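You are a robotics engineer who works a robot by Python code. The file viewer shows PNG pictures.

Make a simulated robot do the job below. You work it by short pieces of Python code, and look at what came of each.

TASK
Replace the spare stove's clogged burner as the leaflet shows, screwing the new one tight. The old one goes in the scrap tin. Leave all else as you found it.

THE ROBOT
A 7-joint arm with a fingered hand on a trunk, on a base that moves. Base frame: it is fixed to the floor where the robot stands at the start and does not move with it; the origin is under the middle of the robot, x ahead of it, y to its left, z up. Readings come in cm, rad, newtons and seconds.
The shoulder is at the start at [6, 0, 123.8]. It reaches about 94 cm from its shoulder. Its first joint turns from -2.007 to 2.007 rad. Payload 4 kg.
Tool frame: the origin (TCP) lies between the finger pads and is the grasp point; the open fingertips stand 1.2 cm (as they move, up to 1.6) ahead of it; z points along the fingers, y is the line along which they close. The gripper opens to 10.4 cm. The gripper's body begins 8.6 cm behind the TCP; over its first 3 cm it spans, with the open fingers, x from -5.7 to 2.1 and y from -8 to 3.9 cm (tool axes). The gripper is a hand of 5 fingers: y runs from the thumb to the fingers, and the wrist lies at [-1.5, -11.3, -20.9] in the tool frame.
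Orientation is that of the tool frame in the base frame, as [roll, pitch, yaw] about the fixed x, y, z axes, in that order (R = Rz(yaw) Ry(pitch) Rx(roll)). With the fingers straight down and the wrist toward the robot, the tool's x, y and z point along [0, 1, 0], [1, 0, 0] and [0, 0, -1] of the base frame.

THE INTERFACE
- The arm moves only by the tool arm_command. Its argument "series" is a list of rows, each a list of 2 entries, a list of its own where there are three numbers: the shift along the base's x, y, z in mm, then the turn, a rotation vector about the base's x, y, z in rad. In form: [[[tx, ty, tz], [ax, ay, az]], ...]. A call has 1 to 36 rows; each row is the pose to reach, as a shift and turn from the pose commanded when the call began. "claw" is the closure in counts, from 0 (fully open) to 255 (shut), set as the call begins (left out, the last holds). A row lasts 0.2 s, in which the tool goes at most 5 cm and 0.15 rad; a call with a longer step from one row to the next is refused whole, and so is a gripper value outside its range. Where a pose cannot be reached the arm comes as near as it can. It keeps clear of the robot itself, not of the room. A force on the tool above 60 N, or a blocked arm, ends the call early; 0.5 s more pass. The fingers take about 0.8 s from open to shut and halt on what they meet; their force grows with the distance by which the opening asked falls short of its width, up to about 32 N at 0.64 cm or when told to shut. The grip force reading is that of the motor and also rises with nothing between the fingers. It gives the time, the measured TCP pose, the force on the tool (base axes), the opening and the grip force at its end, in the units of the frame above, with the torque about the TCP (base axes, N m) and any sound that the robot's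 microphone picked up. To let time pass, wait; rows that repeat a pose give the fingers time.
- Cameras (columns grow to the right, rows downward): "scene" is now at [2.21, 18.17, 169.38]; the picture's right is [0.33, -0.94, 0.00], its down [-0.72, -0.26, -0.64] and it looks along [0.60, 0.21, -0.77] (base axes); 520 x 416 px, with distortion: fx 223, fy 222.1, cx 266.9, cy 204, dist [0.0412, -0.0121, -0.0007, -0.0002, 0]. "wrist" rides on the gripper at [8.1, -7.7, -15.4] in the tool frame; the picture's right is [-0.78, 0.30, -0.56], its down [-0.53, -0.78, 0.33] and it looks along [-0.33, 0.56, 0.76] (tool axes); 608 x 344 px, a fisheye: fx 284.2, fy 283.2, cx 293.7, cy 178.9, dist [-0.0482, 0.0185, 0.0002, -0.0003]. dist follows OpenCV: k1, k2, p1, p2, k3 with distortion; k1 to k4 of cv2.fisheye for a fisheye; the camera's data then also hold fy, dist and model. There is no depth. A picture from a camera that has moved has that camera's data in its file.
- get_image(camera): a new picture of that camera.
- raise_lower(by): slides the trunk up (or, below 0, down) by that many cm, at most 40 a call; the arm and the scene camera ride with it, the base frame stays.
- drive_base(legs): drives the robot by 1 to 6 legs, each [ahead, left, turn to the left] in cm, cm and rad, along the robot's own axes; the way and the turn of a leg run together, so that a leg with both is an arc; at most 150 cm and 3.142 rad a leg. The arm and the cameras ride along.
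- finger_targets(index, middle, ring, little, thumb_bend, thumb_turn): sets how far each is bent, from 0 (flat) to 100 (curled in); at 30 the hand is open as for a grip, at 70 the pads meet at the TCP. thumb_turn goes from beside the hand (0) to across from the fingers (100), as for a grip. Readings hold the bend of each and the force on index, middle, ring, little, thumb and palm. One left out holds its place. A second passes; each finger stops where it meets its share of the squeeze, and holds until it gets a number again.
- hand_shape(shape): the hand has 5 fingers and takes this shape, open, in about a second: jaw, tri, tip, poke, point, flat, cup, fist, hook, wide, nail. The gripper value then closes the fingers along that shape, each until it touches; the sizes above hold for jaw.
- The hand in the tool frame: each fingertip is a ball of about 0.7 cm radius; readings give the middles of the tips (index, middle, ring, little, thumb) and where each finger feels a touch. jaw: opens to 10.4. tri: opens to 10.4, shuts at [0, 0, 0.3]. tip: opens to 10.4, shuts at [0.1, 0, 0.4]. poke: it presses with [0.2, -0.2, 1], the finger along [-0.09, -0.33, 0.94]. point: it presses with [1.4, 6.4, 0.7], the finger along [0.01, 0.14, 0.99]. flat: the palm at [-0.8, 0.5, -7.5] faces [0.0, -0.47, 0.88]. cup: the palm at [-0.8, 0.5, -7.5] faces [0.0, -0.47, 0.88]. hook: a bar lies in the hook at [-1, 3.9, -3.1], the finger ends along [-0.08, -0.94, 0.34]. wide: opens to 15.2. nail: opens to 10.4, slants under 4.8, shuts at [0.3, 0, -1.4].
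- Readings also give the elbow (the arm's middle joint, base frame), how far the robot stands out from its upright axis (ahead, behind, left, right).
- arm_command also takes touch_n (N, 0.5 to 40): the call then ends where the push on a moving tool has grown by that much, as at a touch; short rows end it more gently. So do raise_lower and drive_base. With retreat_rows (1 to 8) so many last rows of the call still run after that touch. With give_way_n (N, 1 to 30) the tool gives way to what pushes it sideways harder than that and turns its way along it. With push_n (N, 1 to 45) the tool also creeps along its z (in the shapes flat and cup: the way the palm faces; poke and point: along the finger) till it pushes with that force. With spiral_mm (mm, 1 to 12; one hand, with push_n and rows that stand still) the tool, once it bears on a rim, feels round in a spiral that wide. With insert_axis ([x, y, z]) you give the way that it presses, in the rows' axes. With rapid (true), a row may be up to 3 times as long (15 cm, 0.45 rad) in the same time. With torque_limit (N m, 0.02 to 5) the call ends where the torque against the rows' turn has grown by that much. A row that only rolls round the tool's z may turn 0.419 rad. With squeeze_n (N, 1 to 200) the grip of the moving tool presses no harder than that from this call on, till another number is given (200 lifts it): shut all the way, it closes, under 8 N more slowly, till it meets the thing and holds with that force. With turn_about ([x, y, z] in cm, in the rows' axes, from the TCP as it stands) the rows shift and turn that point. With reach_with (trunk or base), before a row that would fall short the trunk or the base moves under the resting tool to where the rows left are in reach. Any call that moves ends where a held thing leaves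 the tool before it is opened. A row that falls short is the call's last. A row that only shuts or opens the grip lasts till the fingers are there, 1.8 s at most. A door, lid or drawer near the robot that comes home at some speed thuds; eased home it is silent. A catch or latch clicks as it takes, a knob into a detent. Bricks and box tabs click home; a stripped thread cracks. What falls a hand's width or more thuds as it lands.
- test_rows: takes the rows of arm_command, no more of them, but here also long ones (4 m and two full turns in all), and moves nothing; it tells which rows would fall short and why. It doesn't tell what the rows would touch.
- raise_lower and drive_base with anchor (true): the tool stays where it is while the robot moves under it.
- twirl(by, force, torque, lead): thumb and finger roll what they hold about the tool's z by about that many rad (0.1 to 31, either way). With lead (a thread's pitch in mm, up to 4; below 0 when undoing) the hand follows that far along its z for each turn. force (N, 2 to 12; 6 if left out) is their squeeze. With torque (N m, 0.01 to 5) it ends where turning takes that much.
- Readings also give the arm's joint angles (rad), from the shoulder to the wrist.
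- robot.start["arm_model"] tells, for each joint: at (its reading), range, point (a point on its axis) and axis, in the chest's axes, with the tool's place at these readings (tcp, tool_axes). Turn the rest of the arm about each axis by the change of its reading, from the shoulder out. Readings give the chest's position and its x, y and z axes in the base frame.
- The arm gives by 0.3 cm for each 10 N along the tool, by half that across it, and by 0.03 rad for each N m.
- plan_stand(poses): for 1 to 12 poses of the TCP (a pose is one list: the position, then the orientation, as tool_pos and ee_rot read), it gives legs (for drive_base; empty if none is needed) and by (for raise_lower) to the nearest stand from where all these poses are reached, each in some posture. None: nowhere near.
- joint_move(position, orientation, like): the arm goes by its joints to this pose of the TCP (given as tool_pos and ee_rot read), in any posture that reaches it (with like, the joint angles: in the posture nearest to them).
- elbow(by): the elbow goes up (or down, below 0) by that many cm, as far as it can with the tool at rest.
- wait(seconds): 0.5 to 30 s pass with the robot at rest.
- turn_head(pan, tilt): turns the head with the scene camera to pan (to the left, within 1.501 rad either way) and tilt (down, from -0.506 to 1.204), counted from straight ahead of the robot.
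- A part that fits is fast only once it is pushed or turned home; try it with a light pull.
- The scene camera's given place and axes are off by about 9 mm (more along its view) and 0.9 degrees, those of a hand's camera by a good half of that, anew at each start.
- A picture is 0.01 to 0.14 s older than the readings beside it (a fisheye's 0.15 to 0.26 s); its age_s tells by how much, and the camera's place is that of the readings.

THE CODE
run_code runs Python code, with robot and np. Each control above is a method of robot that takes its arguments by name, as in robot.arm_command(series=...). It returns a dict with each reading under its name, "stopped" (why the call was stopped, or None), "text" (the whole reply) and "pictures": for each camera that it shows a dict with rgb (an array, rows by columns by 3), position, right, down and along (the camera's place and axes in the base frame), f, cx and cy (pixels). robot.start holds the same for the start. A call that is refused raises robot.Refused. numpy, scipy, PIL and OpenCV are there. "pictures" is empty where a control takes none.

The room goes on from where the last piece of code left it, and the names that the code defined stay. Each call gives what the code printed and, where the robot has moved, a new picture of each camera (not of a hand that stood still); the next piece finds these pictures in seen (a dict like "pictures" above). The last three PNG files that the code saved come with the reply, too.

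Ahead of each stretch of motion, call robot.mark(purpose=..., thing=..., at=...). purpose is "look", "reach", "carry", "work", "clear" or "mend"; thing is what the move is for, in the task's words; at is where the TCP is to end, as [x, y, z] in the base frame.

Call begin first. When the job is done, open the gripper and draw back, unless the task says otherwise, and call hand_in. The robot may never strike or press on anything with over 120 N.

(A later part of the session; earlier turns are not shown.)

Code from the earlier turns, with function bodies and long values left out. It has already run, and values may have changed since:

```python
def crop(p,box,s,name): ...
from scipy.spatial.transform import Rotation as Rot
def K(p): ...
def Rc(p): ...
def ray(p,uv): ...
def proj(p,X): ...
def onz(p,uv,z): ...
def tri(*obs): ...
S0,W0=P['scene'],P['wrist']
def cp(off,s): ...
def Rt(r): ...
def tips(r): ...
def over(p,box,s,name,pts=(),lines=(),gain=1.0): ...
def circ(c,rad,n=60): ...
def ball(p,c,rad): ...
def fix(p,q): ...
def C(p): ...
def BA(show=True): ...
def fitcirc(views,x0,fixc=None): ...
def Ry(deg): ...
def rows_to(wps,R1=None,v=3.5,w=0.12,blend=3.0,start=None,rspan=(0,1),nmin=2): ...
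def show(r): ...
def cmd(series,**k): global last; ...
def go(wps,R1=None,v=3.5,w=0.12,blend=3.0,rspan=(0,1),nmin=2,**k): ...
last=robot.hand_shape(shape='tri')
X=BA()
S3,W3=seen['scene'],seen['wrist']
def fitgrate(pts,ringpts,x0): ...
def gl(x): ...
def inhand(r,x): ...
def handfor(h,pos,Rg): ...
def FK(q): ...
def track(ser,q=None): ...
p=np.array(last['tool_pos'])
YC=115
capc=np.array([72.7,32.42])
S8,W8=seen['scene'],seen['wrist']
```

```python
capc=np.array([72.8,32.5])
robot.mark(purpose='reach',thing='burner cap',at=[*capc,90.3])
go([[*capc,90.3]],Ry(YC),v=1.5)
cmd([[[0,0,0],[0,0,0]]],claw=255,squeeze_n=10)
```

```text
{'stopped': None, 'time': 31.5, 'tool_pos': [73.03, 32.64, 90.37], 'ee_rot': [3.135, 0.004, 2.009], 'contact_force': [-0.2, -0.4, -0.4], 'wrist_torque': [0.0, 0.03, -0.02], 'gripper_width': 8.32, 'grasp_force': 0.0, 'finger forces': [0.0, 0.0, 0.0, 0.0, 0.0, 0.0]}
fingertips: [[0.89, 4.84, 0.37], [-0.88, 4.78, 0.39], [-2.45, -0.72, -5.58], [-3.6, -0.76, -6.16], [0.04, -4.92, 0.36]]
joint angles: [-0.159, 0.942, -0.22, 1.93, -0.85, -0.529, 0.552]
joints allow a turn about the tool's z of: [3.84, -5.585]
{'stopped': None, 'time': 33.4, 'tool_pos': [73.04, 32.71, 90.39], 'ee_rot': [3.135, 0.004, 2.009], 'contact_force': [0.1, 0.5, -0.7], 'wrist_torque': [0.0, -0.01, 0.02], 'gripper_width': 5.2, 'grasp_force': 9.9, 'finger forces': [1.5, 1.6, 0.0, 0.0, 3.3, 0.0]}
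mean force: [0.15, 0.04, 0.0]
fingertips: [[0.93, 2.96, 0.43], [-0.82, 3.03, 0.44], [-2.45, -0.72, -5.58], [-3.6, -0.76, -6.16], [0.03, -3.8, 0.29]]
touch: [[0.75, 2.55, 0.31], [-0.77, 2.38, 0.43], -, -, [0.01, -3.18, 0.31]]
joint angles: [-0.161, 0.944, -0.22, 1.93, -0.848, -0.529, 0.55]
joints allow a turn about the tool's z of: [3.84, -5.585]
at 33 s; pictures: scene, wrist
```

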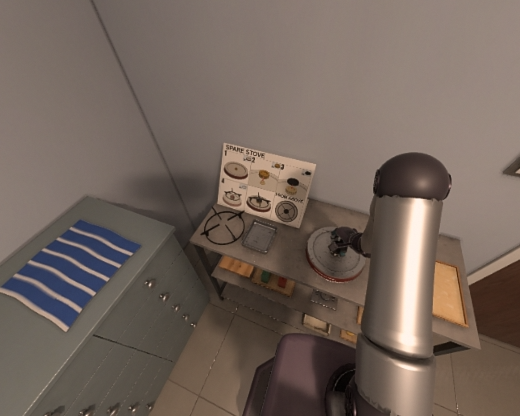

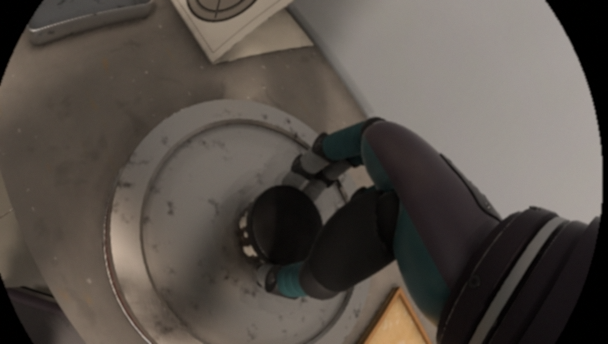

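```python
S9,W9=seen['scene'],seen['wrist']; r9=last
CMD={'tool_pos':[73.03,32.67,90.38],'ee_rot':Ry(YC).as_euler('xyz').tolist()}
def cmd(series,**k):
    global last,CMD
    last=robot.arm_command(series=series,**k); show(last)
    if last['stopped'] or 'push_n' in k or 'give_way_n' in k or 'short' in last['text']:
        CMD={'tool_pos':list(last['tool_pos']),'ee_rot':list(last['ee_rot'])}
    else:
        CMD={'tool_pos':(np.array(CMD['tool_pos'])+np.array(series[-1][0])/10).tolist(),'ee_rot':(Rot.from_rotvec(series[-1][1])*Rot.from_euler('xyz',CMD['ee_rot'])).as_euler('xyz').tolist()}
    print('cmd',np.round(CMD['tool_pos'],2),'err',(np.array(last['tool_pos'])-CMD['tool_pos']).round(2))
    return last
def go(wps,R1=None,v=3.5,w=0.12,blend=3.0,rspan=(0,1),nmin=2,**k):
    return cmd(rows_to(wps,R1,v,w,blend,CMD,rspan,nmin),**k)
robot.mark(purpose='carry',thing='burner cap',at=[67.5,51.5,85.2])
go([[73.03,32.67,93.5]],v=1.0)
```

```text
{'stopped': None, 'time': 34.9, 'tool_pos': [73.19, 32.59, 93.22], 'ee_rot': [3.135, 0.004, 2.009], 'contact_force': [-0.4, 0.5, -1.4], 'wrist_torque': [0.0, -0.01, 0.0], 'gripper_width': 4.85, 'grasp_force': 10.0, 'finger forces': [5.0, 5.0, 0.0, 0.0, 9.6, 0.0]}
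fingertips: [[0.97, 2.93, 0.37], [-0.82, 2.93, 0.44], [-2.53, -0.59, -6.57], [-3.77, -0.59, -6.97], [0.03, -3.69, 0.26]]
touch: [[0.94, 2.49, 0.35], [-0.82, 2.41, 0.39], -, -, [0.0, -3.23, 0.27]]
joint angles: [-0.131, 0.853, -0.19, 1.955, -0.939, -0.471, 0.613]
joints allow a turn about the tool's z of: [3.84, -5.585]
cmd [73.03 32.67 93.5 ] err [ 0.16 -0.08 -0.28]
at 35 s; pictures: scene, wrist
```

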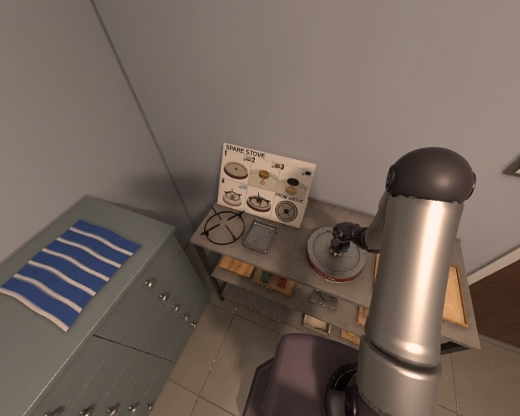

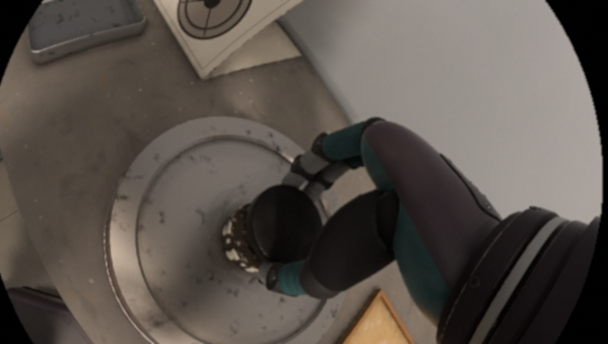

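```python
S10,W10=seen['scene'],seen['wrist']; r10=last
capT=np.array([68.0,51.3])
robot.mark(purpose='carry',thing='burner cap',at=[*capT,85.2])
go([[71.5,39,94],[*capT,92],[*capT,86.6]],v=3.0,blend=4)
go([[*capT,84.4]],v=.45,touch_n=2.5)
```

```text
{'stopped': None, 'time': 37.8, 'tool_pos': [68.06, 51.12, 86.59], 'ee_rot': [3.135, 0.004, 2.009], 'contact_force': [0.0, 0.3, -0.4], 'wrist_torque': [0.03, -0.02, 0.0], 'gripper_width': 4.87, 'grasp_force': 9.7, 'finger forces': [5.1, 4.7, 0.0, 0.0, 9.6, 0.1]}
fingertips: [[0.97, 2.93, 0.37], [-0.82, 2.93, 0.44], [-2.56, -0.4, -6.46], [-3.77, -0.59, -6.97], [0.13, -3.65, 0.29]]
touch: [[0.91, 2.44, 0.36], [-0.7, 2.43, 0.46], -, -, [0.11, -3.21, 0.27]]
joint angles: [-0.744, 1.059, -0.29, 1.911, -0.23, -0.471, 0.482]
joints allow a turn about the tool's z of: [3.491, -5.934]
cmd [68.  51.3 86.6] err [ 0.06 -0.18 -0.01]
{'stopped': "stopped in row 6: the force on the tool changed by as much as was asked; the commanded pose now lies on the row's line, as far along as the tool got", 'time': 39.5, 'tool_pos': [68.05, 51.32, 85.28], 'ee_rot': [3.136, 0.003, 2.01], 'contact_force': [1.1, 0.9, 0.4], 'wrist_torque': [0.0, 0.02, 0.03], 'gripper_width': 4.9, 'grasp_force': 10.0, 'finger forces': [4.9, 5.5, 0.0, 0.1, 10.9, 0.0]}
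fingertips: [[0.97, 2.93, 0.37], [-0.82, 2.93, 0.44], [-2.56, -0.4, -6.46], [-3.77, -0.59, -6.97], [-0.01, -3.73, 0.3]]
touch: [[0.87, 2.55, 0.43], [-0.79, 2.38, 0.43], -, -, [0.1, -3.33, 0.4]]
joint angles: [-0.754, 1.107, -0.297, 1.888, -0.222, -0.49, 0.494]
joints allow a turn about the tool's z of: [3.491, -5.934]
stopped in row 6: the force on the tool changed by as much as was asked; the commanded pose now lies on the row's line, as far along as the tool got
cmd [68.05 51.32 85.28] err [0. 0. 0.]
at 40 s; pictures: scene, wrist
```

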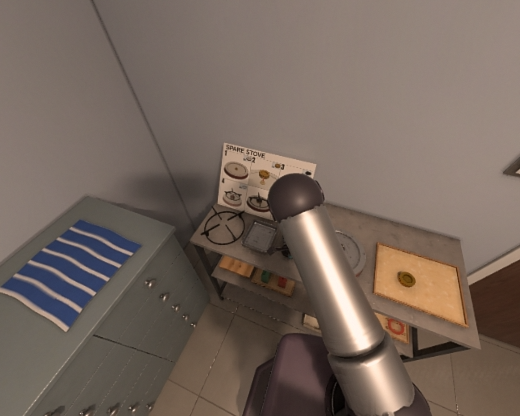

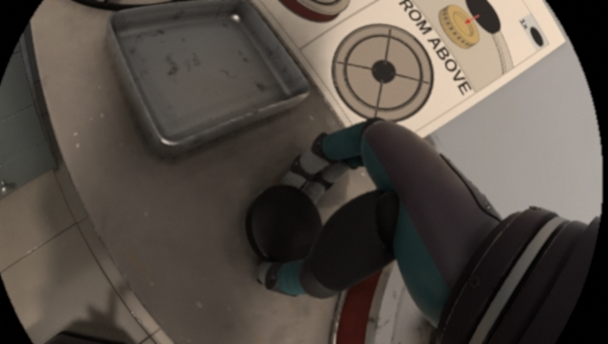

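```python
S11,W11=seen['scene'],seen['wrist']; r11=last
robot.mark(purpose='clear',thing='burner cap',at=[*capT,92])
cmd([[[0,0,0],[0,0,0]]],claw=70)
robot.mark(purpose='reach',thing='old clogged burner',at=[72.7,32.5,89.2])
go([[*capT,94.5],[72.7,32.5,94.0]],Ry(YC),v=3.2,blend=5)
last=robot.hand_shape(shape='tip'); show(last)
```

```text
{'stopped': None, 'time': 41.0, 'tool_pos': [68.02, 51.32, 85.28], 'ee_rot': [3.133, 0.003, 2.008], 'contact_force': [-0.1, -0.3, 0.1], 'wrist_torque': [-0.04, 0.01, 0.01], 'gripper_width': 7.83, 'grasp_force': 0.0, 'finger forces': [0.0, 0.0, 0.0, 0.0, 0.1, 0.1]}
mean force: [0.18, 0.23, 0.32]
fingertips: [[0.99, 4.53, 0.34], [-0.76, 4.48, 0.38], [-2.45, -0.84, -5.7], [-3.59, -0.81, -6.24], [-0.01, -4.53, 0.33]]
joint angles: [-0.754, 1.107, -0.298, 1.888, -0.222, -0.492, 0.494]
joints allow a turn about the tool's z of: [3.491, -5.934]
cmd [68.05 51.32 85.28] err [-0.03  0.    0.  ]
{'stopped': None, 'time': 43.7, 'tool_pos': [72.75, 32.39, 94.03], 'ee_rot': [-3.141, -0.005, 2.002], 'contact_force': [0.1, 0.0, -0.3], 'wrist_torque': [0.01, -0.02, -0.01], 'gripper_width': 7.83, 'grasp_force': 0.0, 'finger forces': [0.0, 0.0, 0.0, 0.0, 0.0, 0.1]}
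fingertips: [[0.99, 4.53, 0.34], [-0.76, 4.48, 0.38], [-2.43, -0.73, -5.59], [-3.59, -0.81, -6.24], [-0.01, -4.53, 0.33]]
joint angles: [-0.089, 0.82, -0.148, 1.972, -0.962, -0.44, 0.614]
joints allow a turn about the tool's z of: [4.014, -5.585]
cmd [72.7 32.5 94. ] err [ 0.05 -0.11  0.03]
{'stopped': None, 'time': 44.6, 'tool_pos': [72.61, 32.45, 94.1], 'ee_rot': [-3.141, -0.005, 2.002], 'contact_force': [0.2, -0.2, -0.4], 'wrist_torque': [-0.02, 0.0, -0.01], 'gripper_width': 9.85, 'grasp_force': 0.0, 'finger forces': [0.1, 0.0, 0.0, 0.1, 0.0, 0.1]}
fingertips: [[-0.02, 5.86, 0.18], [-0.89, -0.4, -4.16], [-2.43, -0.73, -5.59], [-3.59, -0.81, -6.24], [0.0, -6.03, 0.05]]
joint angles: [-0.089, 0.819, -0.148, 1.974, -0.96, -0.44, 0.613]
at 45 s; pictures: scene, wrist
```

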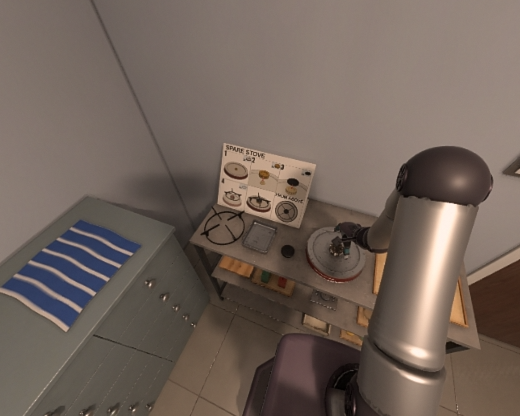

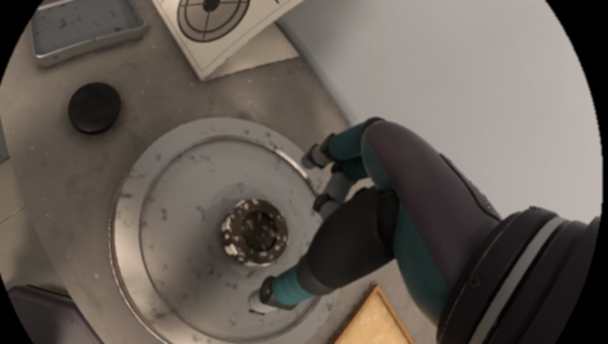

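```python
S12,W12=seen['scene'],seen['wrist']; r12=last
over(C(W12),(200,180,310,285),11,'a.png',lines=[circ([72.75,32.5,89.85],2.55),circ([72.75,32.5,88],2.55),circ([72.75,32.5,89.85],1.4)],gain=1.6)
over(C(W12),(200,180,310,285),11,'b.png',gain=1.6)
over(C(W0),(165,45,225,100),16,'c.png',lines=[circ(X['burner'],2.55),circ(X['burner'],1.4),circ(X['burner']-[0,0,2],2.55)],gain=1.2)
```

```text
at 45 s; pictures: a.png, b.png, c.png
```

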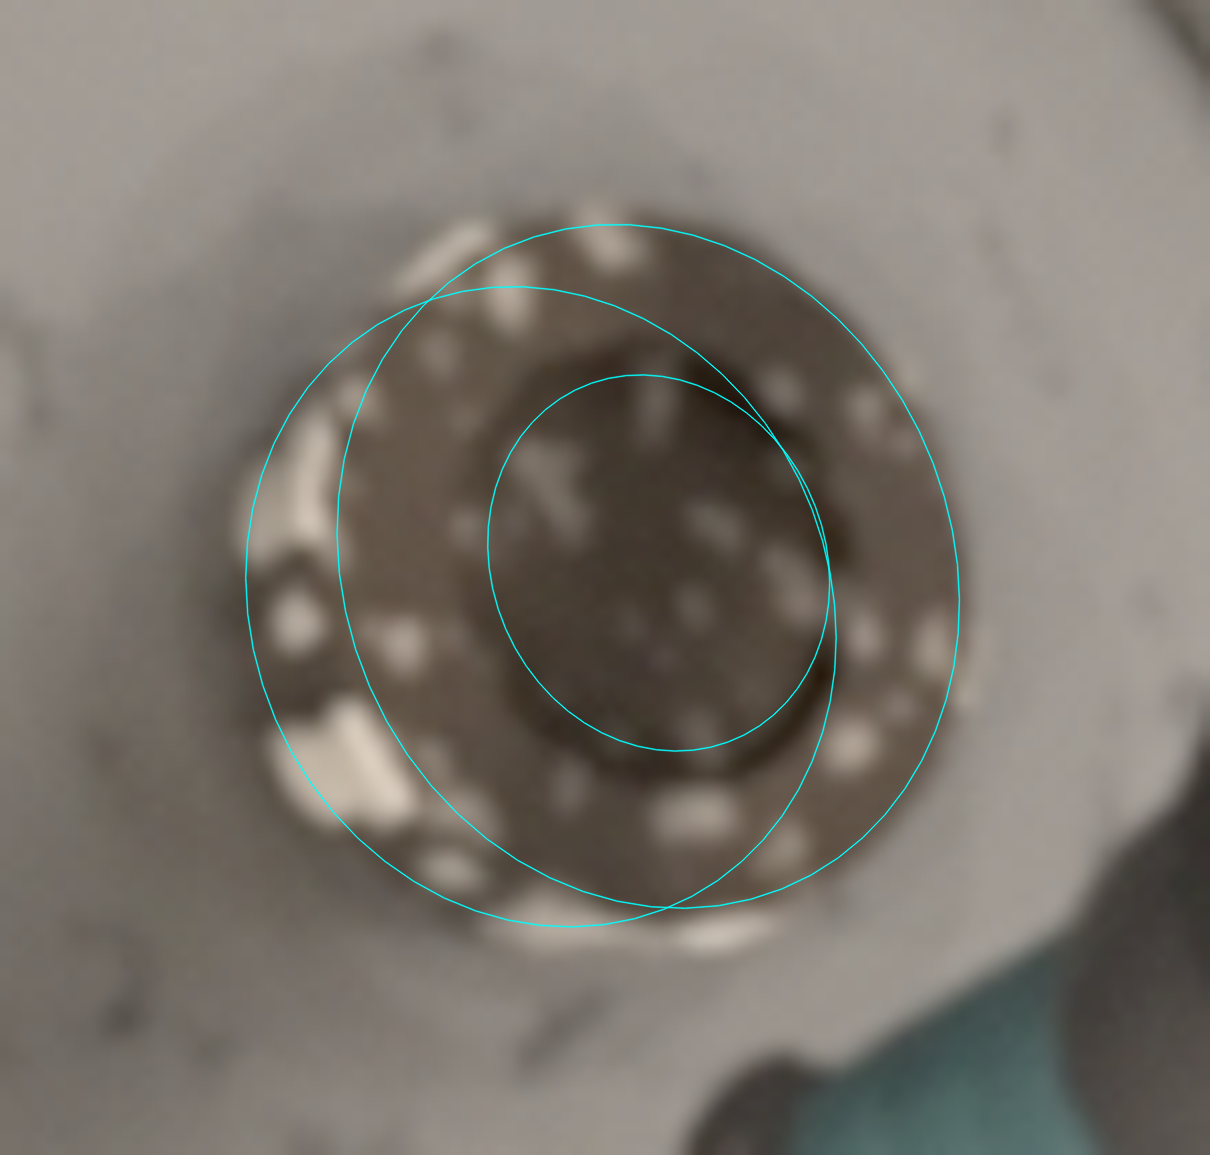

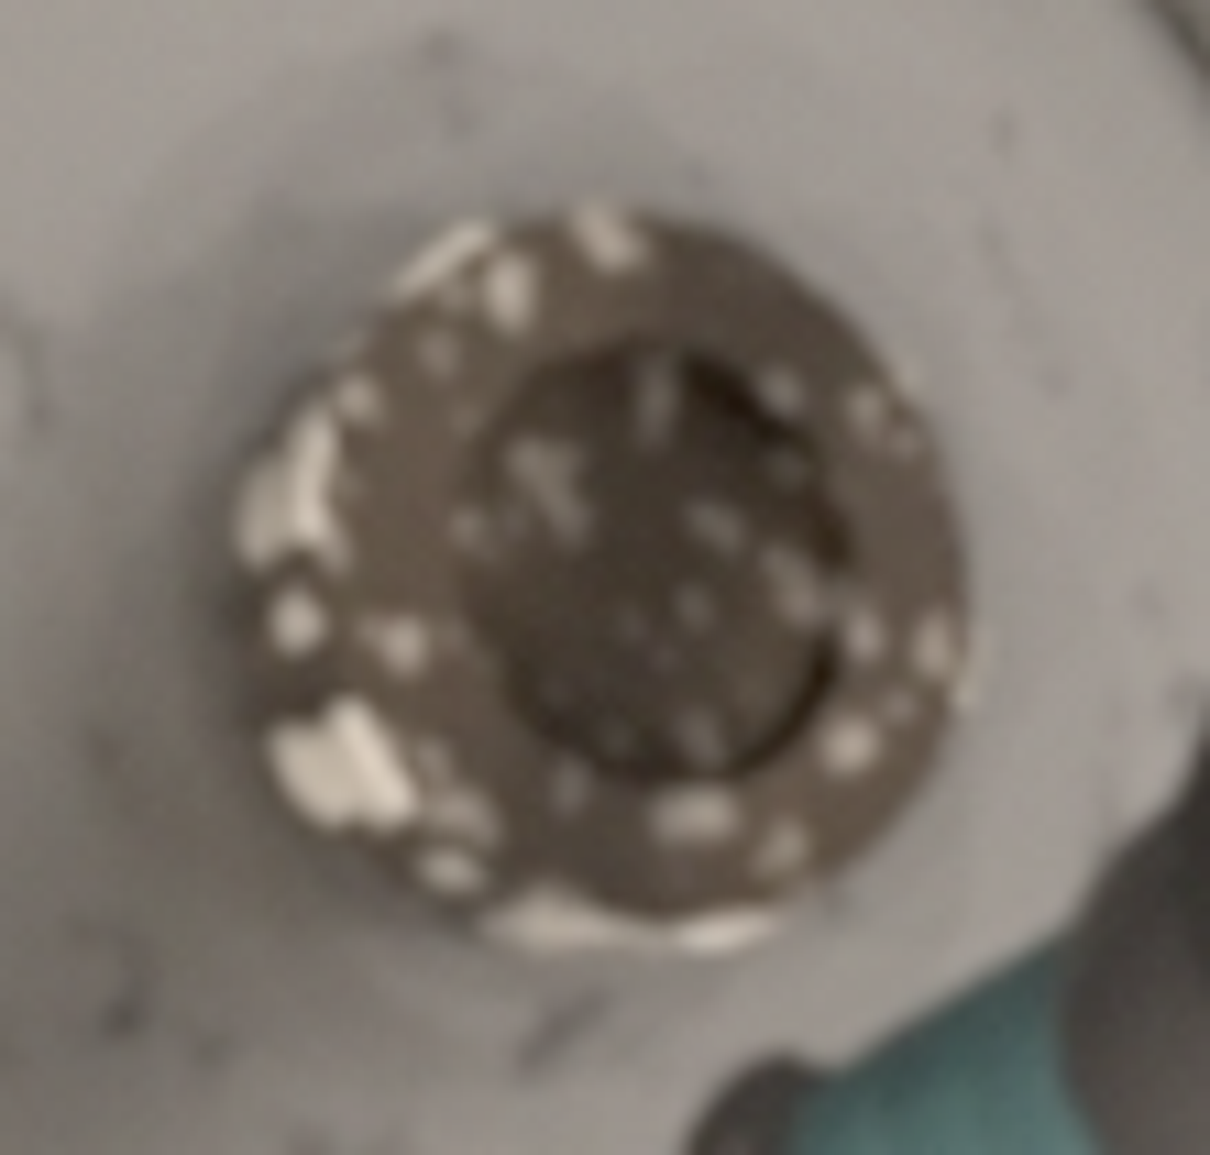

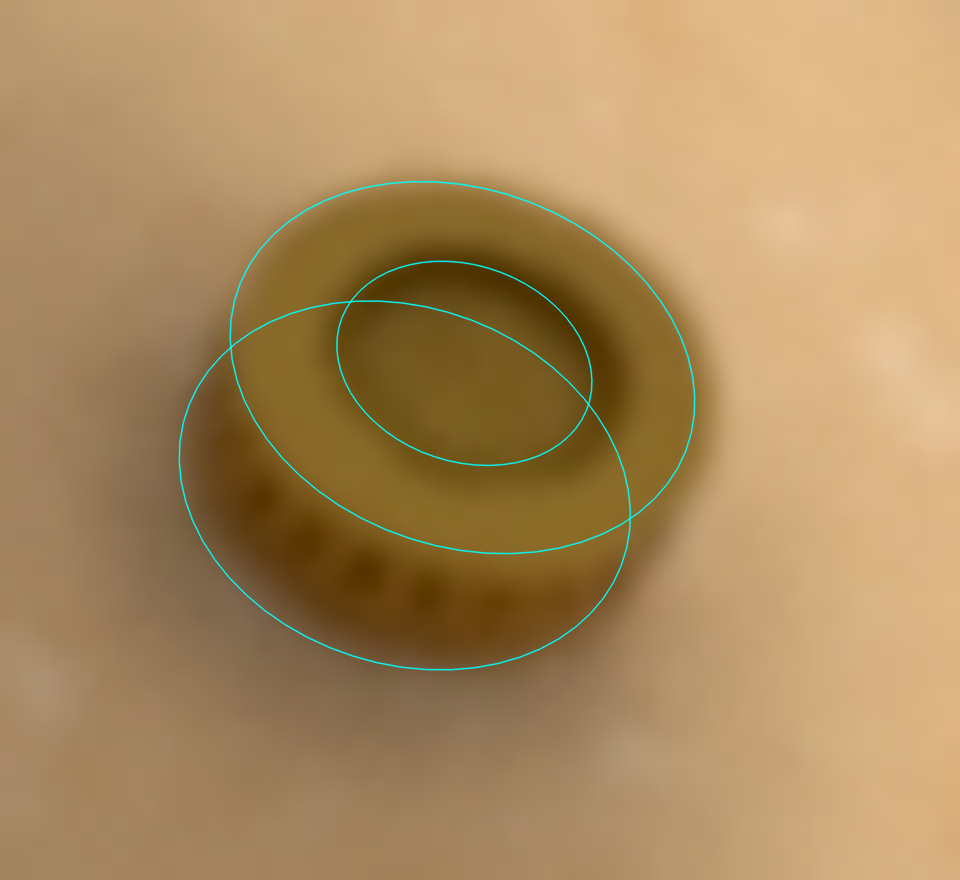

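```python
bc=np.array([72.75,32.5])
robot.mark(purpose='reach',thing='old clogged burner',at=[*bc,89.3])
go([[*bc,89.3]],Ry(YC),v=1.6,claw=70)
cmd([[[0,0,0],[0,0,0]]],claw=255,squeeze_n=10)
```

```text
{'stopped': None, 'time': 46.1, 'tool_pos': [72.64, 32.24, 89.46], 'ee_rot': [-3.141, -0.005, 2.002], 'contact_force': [0.7, 0.0, -0.2], 'wrist_torque': [0.01, 0.0, 0.03], 'gripper_width': 7.24, 'grasp_force': 0.1, 'finger forces': [0.0, 0.0, 0.1, 0.0, 0.0, 0.0]}
fingertips: [[-0.04, 4.41, 0.45], [-0.9, -0.44, -4.73], [-2.43, -0.73, -5.59], [-3.59, -0.81, -6.24], [0.02, -4.46, 0.31]]
joint angles: [-0.12, 0.965, -0.185, 1.923, -0.829, -0.52, 0.508]
joints allow a turn about the tool's z of: [3.84, -5.585]
cmd [72.75 32.5  89.3 ] err [-0.11 -0.26  0.16]
{'stopped': None, 'time': 47.7, 'tool_pos': [72.68, 32.28, 89.47], 'ee_rot': [-3.141, -0.002, 2.003], 'contact_force': [0.9, 0.6, -0.3], 'wrist_torque': [0.04, -0.02, 0.03], 'gripper_width': 4.71, 'grasp_force': 10.0, 'finger forces': [9.1, 0.0, 0.1, 0.0, 7.8, 0.0]}
mean force: [0.4, 0.41, 0.09]
fingertips: [[-0.03, 3.11, 0.4], [-0.9, -0.27, -5.04], [-2.59, -0.73, -5.96], [-3.63, -0.7, -6.49], [-0.04, -3.07, 0.31]]
touch: [[0.01, 2.75, 0.44], -, -, -, [0.05, -2.52, 0.25]]
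joint angles: [-0.122, 0.965, -0.185, 1.923, -0.829, -0.522, 0.508]
joints allow a turn about the tool's z of: [3.84, -5.585]
cmd [72.75 32.5  89.3 ] err [-0.07 -0.22  0.17]
at 48 s; pictures: scene, wrist
```

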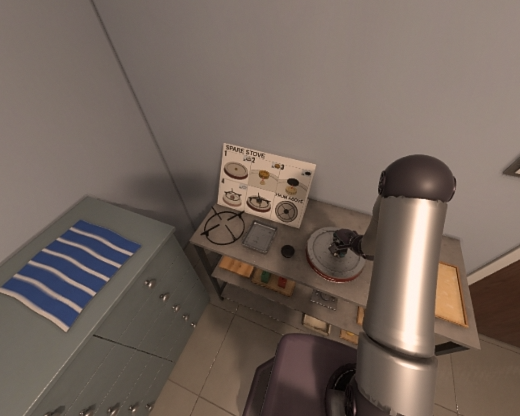

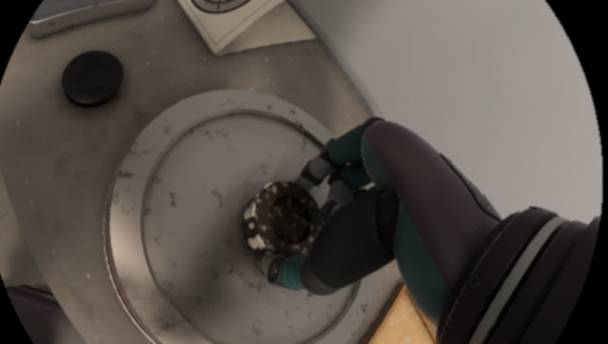

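```python
S13,W13=seen['scene'],seen['wrist']; r13=last
robot.mark(purpose='work',thing='old clogged burner',at=[*bc,89.8])
last=robot.twirl(by=-2.0,force=10,lead=-1.5); show(last)
W14=robot.get_image(camera='wrist')['pictures']['wrist']
over(C(W13),(225,160,340,275),8,'a.png',gain=1.6)
over(C(W14),(225,160,340,275),8,'b.png',gain=1.6)
```

```text
{'stopped': None, 'time': 66.5, 'tool_pos': [72.93, 32.67, 89.43], 'ee_rot': [-3.14, 0.006, -2.301], 'contact_force': [-0.4, 0.2, 0.3], 'wrist_torque': [0.01, -0.01, -0.01], 'gripper_width': 6.11, 'grasp_force': 0.0, 'finger forces': [0.0, 0.0, 0.1, 0.0, 0.0, 0.1]}
mean force: [0.56, 0.39, -0.33]
fingertips: [[0.01, 3.69, 0.35], [-0.9, -0.34, -4.8], [-2.54, -0.72, -5.65], [-3.56, -0.84, -6.15], [-0.05, -3.8, 0.3]]
joint angles: [-0.131, 1.236, -0.278, 1.171, -2.466, -1.374, 0.337]
fingers rolled: -2.007
strokes: 3
at 66 s; pictures: scene, wrist, a.png, b.png
```

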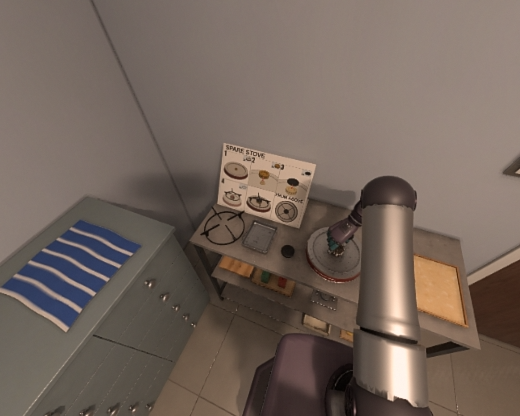

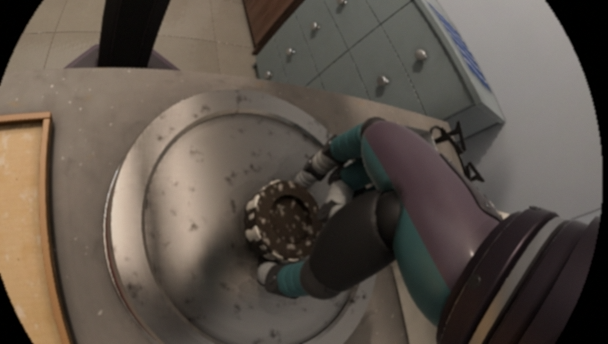

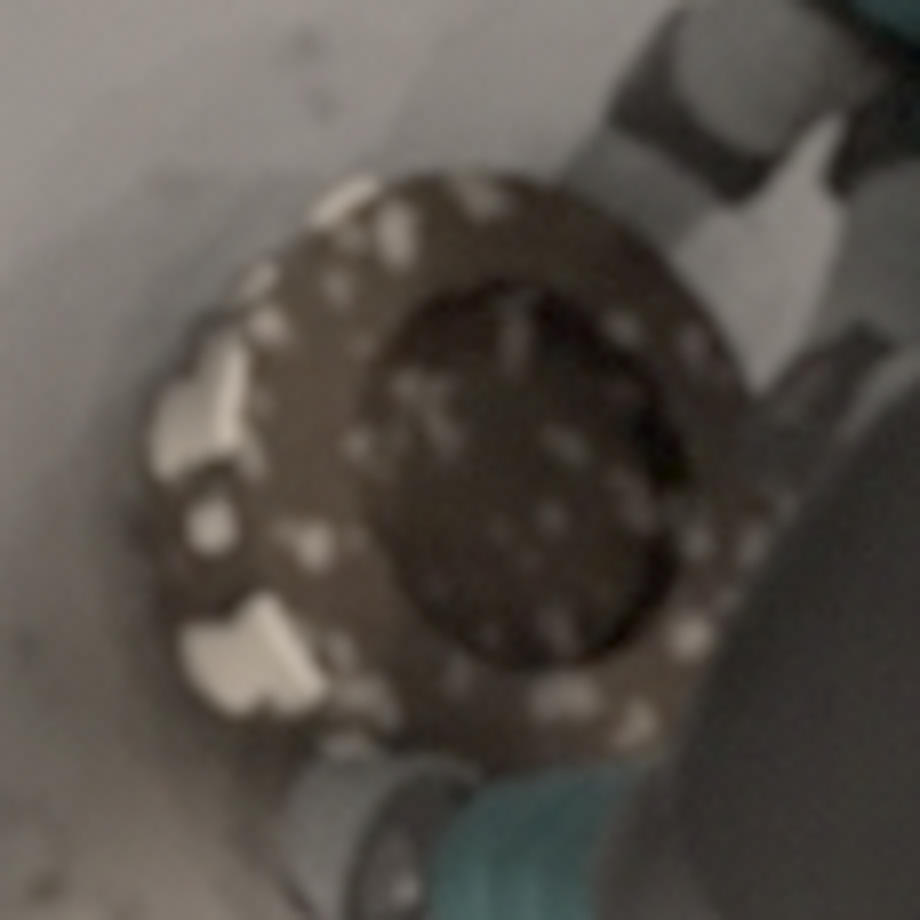

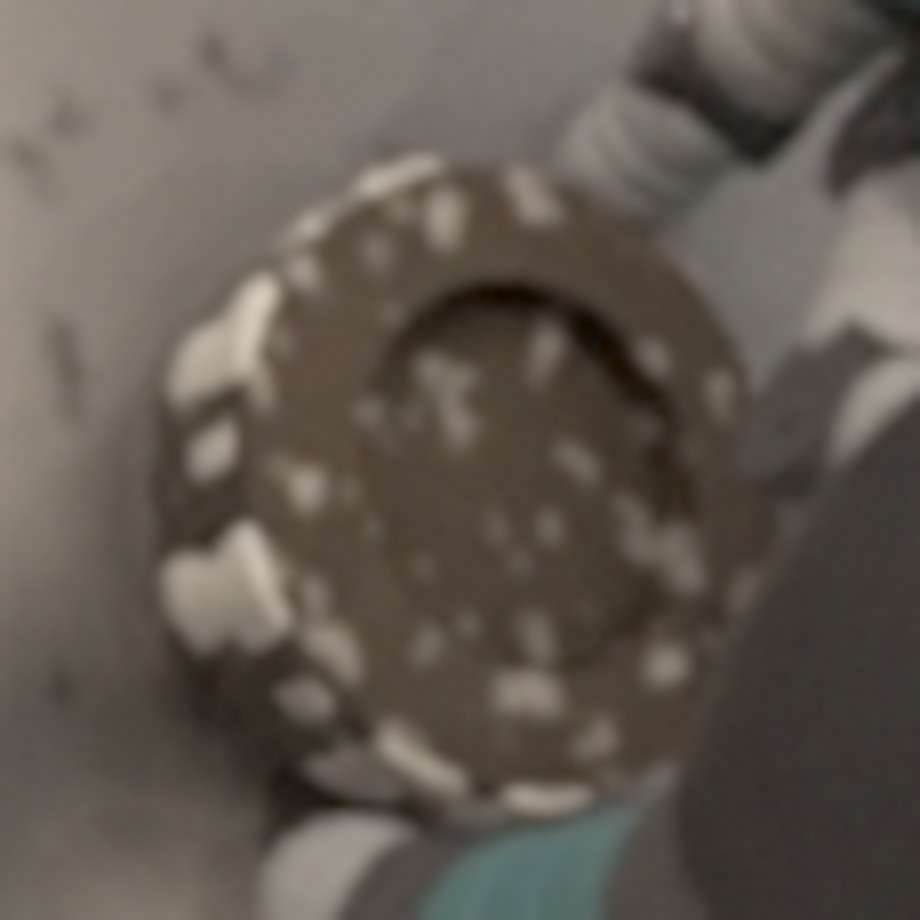

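```python
r14=last; S14=seen['scene']
over(C(W14),(95,80,400,344),4,'a.png',pts=[X[k] for k in ('r1','r2','r3','r4','r5','r6','d1','d2','d3','t1')],lines=[circ([72.75,32.5,89.9],2.6),circ([72.75,32.5,89.9],1.6)],gain=1.2)
def yawrows(dyaw,dz=0,w=.25,dxy=(0,0)):
    n=max(3,int(np.ceil(abs(dyaw)/w*1.2)))
    tt=np.linspace(0,1,400); vel=np.minimum(1,np.minimum(tt,1-tt)/.15+.1); u=np.cumsum(vel); u=(u-u[0])/(u[-1]-u[0])
    return [[[round(10*dxy[0]*f,2),round(10*dxy[1]*f,2),round(10*dz*f,2)],[0,0,round(dyaw*f,4)]] for f in np.interp(np.arange(1,n+1)/n,tt,u)]
ser=[[[0,0,0],[0,0,-.2*k]] for k in range(1,24)]
print(robot.test_rows(series=ser)['text'])
q=track(ser)
for k in range(0,23,1): print(round(228-np.degrees(.2*(k+1))),q[k].round(2),FK(q[k])[2][[3,5]].round(0).tolist())
```

```text
every row is in reach
fingertips at the last pose, as now bent (base frame): [[70.8, 29.6, 89.1], [72.5, 33.4, 94.3], [71.4, 34.6, 95.1], [70.5, 35.3, 95.7], [75.1, 35.7, 89.2]]
217 [-0.1   1.21 -0.28  1.23 -2.37 -1.31  0.43] [[58.0, 31.0, 136.0], [81.0, 24.0, 110.0]]
205 [-0.08  1.18 -0.27  1.31 -2.27 -1.22  0.51] [[58.0, 30.0, 137.0], [79.0, 23.0, 110.0]]
194 [-0.06  1.15 -0.27  1.4  -2.16 -1.13  0.57] [[57.0, 30.0, 138.0], [77.0, 22.0, 110.0]]
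182 [-0.05  1.11 -0.25  1.48 -2.05 -1.03  0.62] [[57.0, 29.0, 139.0], [75.0, 21.0, 110.0]]
171 [-0.04  1.08 -0.24  1.57 -1.92 -0.92  0.66] [[56.0, 29.0, 140.0], [72.0, 21.0, 110.0]]
159 [-0.03  1.05 -0.21  1.66 -1.77 -0.81  0.68] [[56.0, 29.0, 141.0], [70.0, 22.0, 110.0]]
148 [-0.02  1.02 -0.19  1.74 -1.59 -0.71  0.67] [[55.0, 28.0, 142.0], [68.0, 22.0, 110.0]]
136 [-0.04  0.99 -0.17  1.81 -1.35 -0.62  0.63] [[55.0, 29.0, 143.0], [66.0, 24.0, 110.0]]
125 [-0.09  0.98 -0.19  1.88 -1.08 -0.56  0.57] [[54.0, 31.0, 143.0], [64.0, 25.0, 110.0]]
113 [-0.19  0.97 -0.25  1.92 -0.8  -0.53  0.55] [[54.0, 33.0, 144.0], [63.0, 27.0, 110.0]]
102 [-0.3   0.98 -0.31  1.95 -0.54 -0.5   0.57] [[53.0, 36.0, 143.0], [62.0, 29.0, 110.0]]
90 [-0.43  1.   -0.38  1.97 -0.31 -0.44  0.63] [[52.0, 40.0, 143.0], [62.0, 31.0, 110.0]]
79 [-0.55  1.02 -0.45  1.96 -0.09 -0.35  0.7 ] [[51.0, 43.0, 142.0], [62.0, 33.0, 110.0]]
68 [-0.68  1.06 -0.54  1.93  0.09 -0.22  0.79] [[49.0, 47.0, 141.0], [62.0, 36.0, 110.0]]
56 [-0.8   1.12 -0.64  1.89  0.24 -0.06  0.92] [[47.0, 50.0, 139.0], [63.0, 38.0, 110.0]]
45 [-0.9   1.19 -0.74  1.83  0.34  0.12  1.06] [[46.0, 53.0, 137.0], [64.0, 40.0, 110.0]]
33 [-0.96  1.25 -0.82  1.76  0.4   0.32  1.22] [[45.0, 55.0, 135.0], [66.0, 41.0, 110.0]]
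22 [-0.98  1.31 -0.87  1.68  0.44  0.51  1.38] [[44.0, 56.0, 133.0], [67.0, 43.0, 110.0]]
10 [-0.97  1.35 -0.91  1.6   0.46  0.7   1.53] [[45.0, 56.0, 131.0], [70.0, 44.0, 110.0]]
-1 [-0.95  1.39 -0.94  1.51  0.49  0.87  1.68] [[45.0, 56.0, 130.0], [72.0, 44.0, 110.0]]
-13 [-0.9   1.41 -0.95  1.42  0.52  1.03  1.82] [[47.0, 55.0, 129.0], [74.0, 44.0, 110.0]]
-24 [-0.85  1.44 -0.96  1.34  0.55  1.18  1.96] [[48.0, 54.0, 129.0], [76.0, 44.0, 110.0]]
-36 [-0.79  1.45 -0.96  1.25  0.59  1.32  2.11] [[50.0, 53.0, 128.0], [78.0, 43.0, 110.0]]
at 66 s; pictures: scene, wrist, a.png
```

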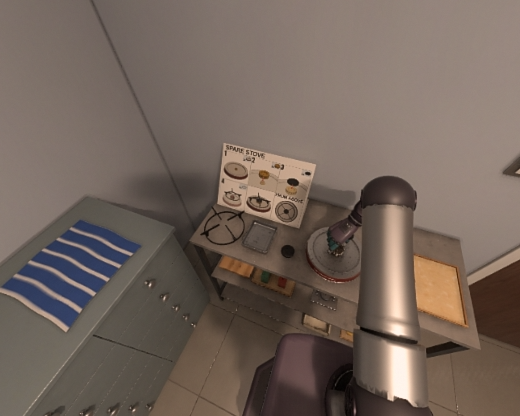

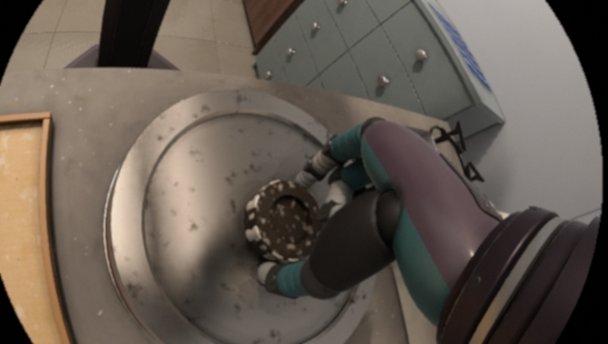

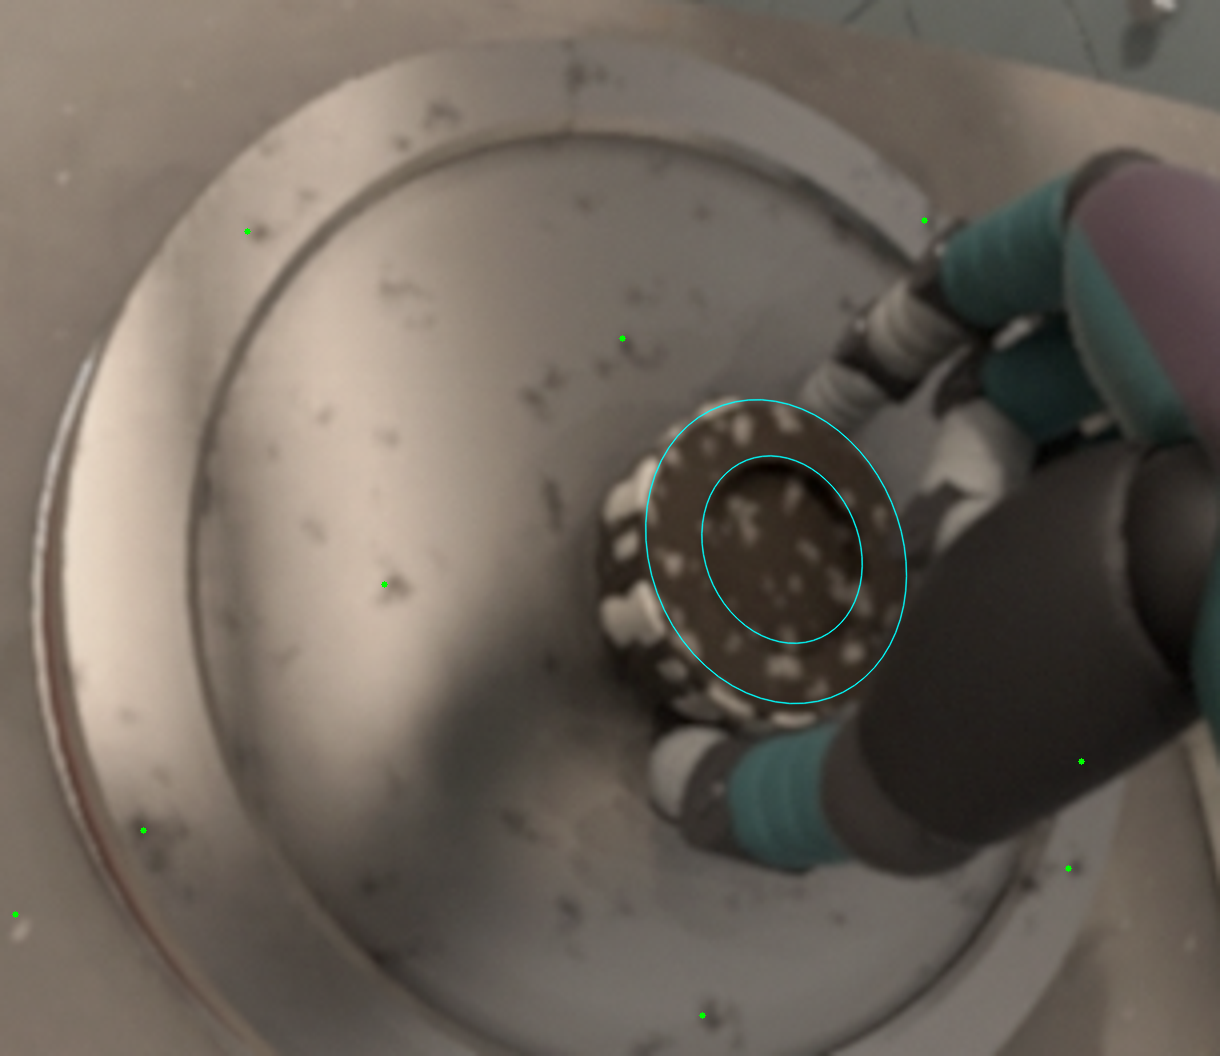

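```python
CMD={'tool_pos':list(last['tool_pos']),'ee_rot':Ry(228.2).as_euler('xyz').tolist()}
bc=np.array([72.8,32.5])
def pic(): return robot.get_image(camera='wrist')['pictures']['wrist']
robot.mark(purpose='work',thing='old clogged burner',at=[*bc,89.5])
cmd(yawrows(-np.pi,dz=-.1,w=.25,dxy=bc-CMD['tool_pos'][:2]),claw=72)
W15=pic(); r15=last
cmd([[[0,0,0],[0,0,0]]],claw=255,squeeze_n=10)
```

```text
{'stopped': None, 'time': 70.2, 'tool_pos': [72.76, 32.45, 89.41], 'ee_rot': [-3.139, 0.013, 0.841], 'contact_force': [0.9, 0.3, 0.1], 'wrist_torque': [0.02, 0.02, 0.0], 'gripper_width': 7.37, 'grasp_force': 0.1, 'finger forces': [0.1, 0.0, 0.0, 0.0, 0.1, 0.0]}
fingertips: [[0.06, 4.4, 0.4], [-0.9, -0.34, -4.8], [-2.54, -0.72, -5.65], [-3.56, -0.84, -6.15], [-0.05, -4.46, 0.3]]
joint angles: [-0.887, 1.176, -0.731, 1.857, 0.571, 0.072, 0.77]
joints allow a turn about the tool's z of: [2.793, -6.283]
cmd [72.8  32.5  89.33] err [-0.04 -0.05  0.08]
{'stopped': None, 'time': 72.3, 'tool_pos': [72.79, 32.46, 89.4], 'ee_rot': [-3.139, 0.012, 0.84], 'contact_force': [0.2, 0.0, -0.3], 'wrist_torque': [-0.04, 0.04, -0.02], 'gripper_width': 4.64, 'grasp_force': 10.0, 'finger forces': [9.8, 0.0, 0.0, 0.1, 9.5, 0.0]}
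mean force: [0.1, -0.28, -0.01]
fingertips: [[-0.02, 2.85, 0.36], [-0.94, -0.33, -5.47], [-2.47, -0.64, -6.24], [-3.57, -0.79, -6.81], [0.07, -3.39, 0.36]]
touch: [[0.06, 2.48, 0.39], -, -, -, [-0.08, -2.78, 0.31]]
joint angles: [-0.888, 1.176, -0.731, 1.855, 0.569, 0.075, 0.77]
joints allow a turn about the tool's z of: [2.793, -6.283]
cmd [72.8  32.5  89.33] err [-0.01 -0.04  0.07]
at 72 s; pictures: scene, wrist
```

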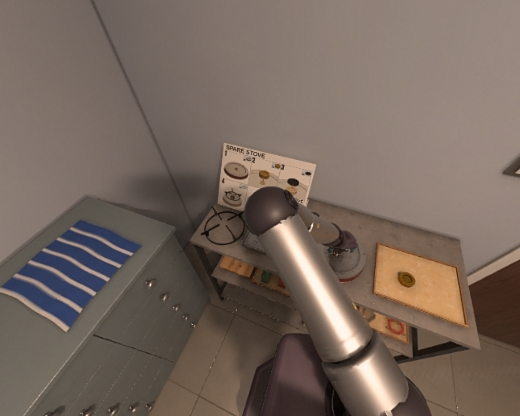

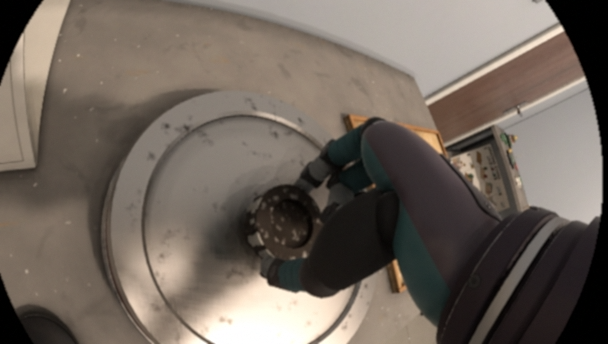

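```python
W16=seen['wrist']; r16=last
over(C(W15),(225,160,340,275),8,'a.png',lines=[circ([72.75,32.5,89.9],2.6),circ([72.75,32.5,89.9],1.6)],gain=1.6)
over(C(W14),(225,160,340,275),8,'b.png',lines=[circ([72.75,32.5,89.9],2.6),circ([72.75,32.5,89.9],1.6)],gain=1.6)
over(C(W15),(95,80,400,344),4,'c.png',pts=[X[k] for k in ('r1','r2','r3','r4','r5','r6','d1','d2','d3','t1')],gain=1.0)
```

```text
at 72 s; pictures: a.png, b.png, c.png
```

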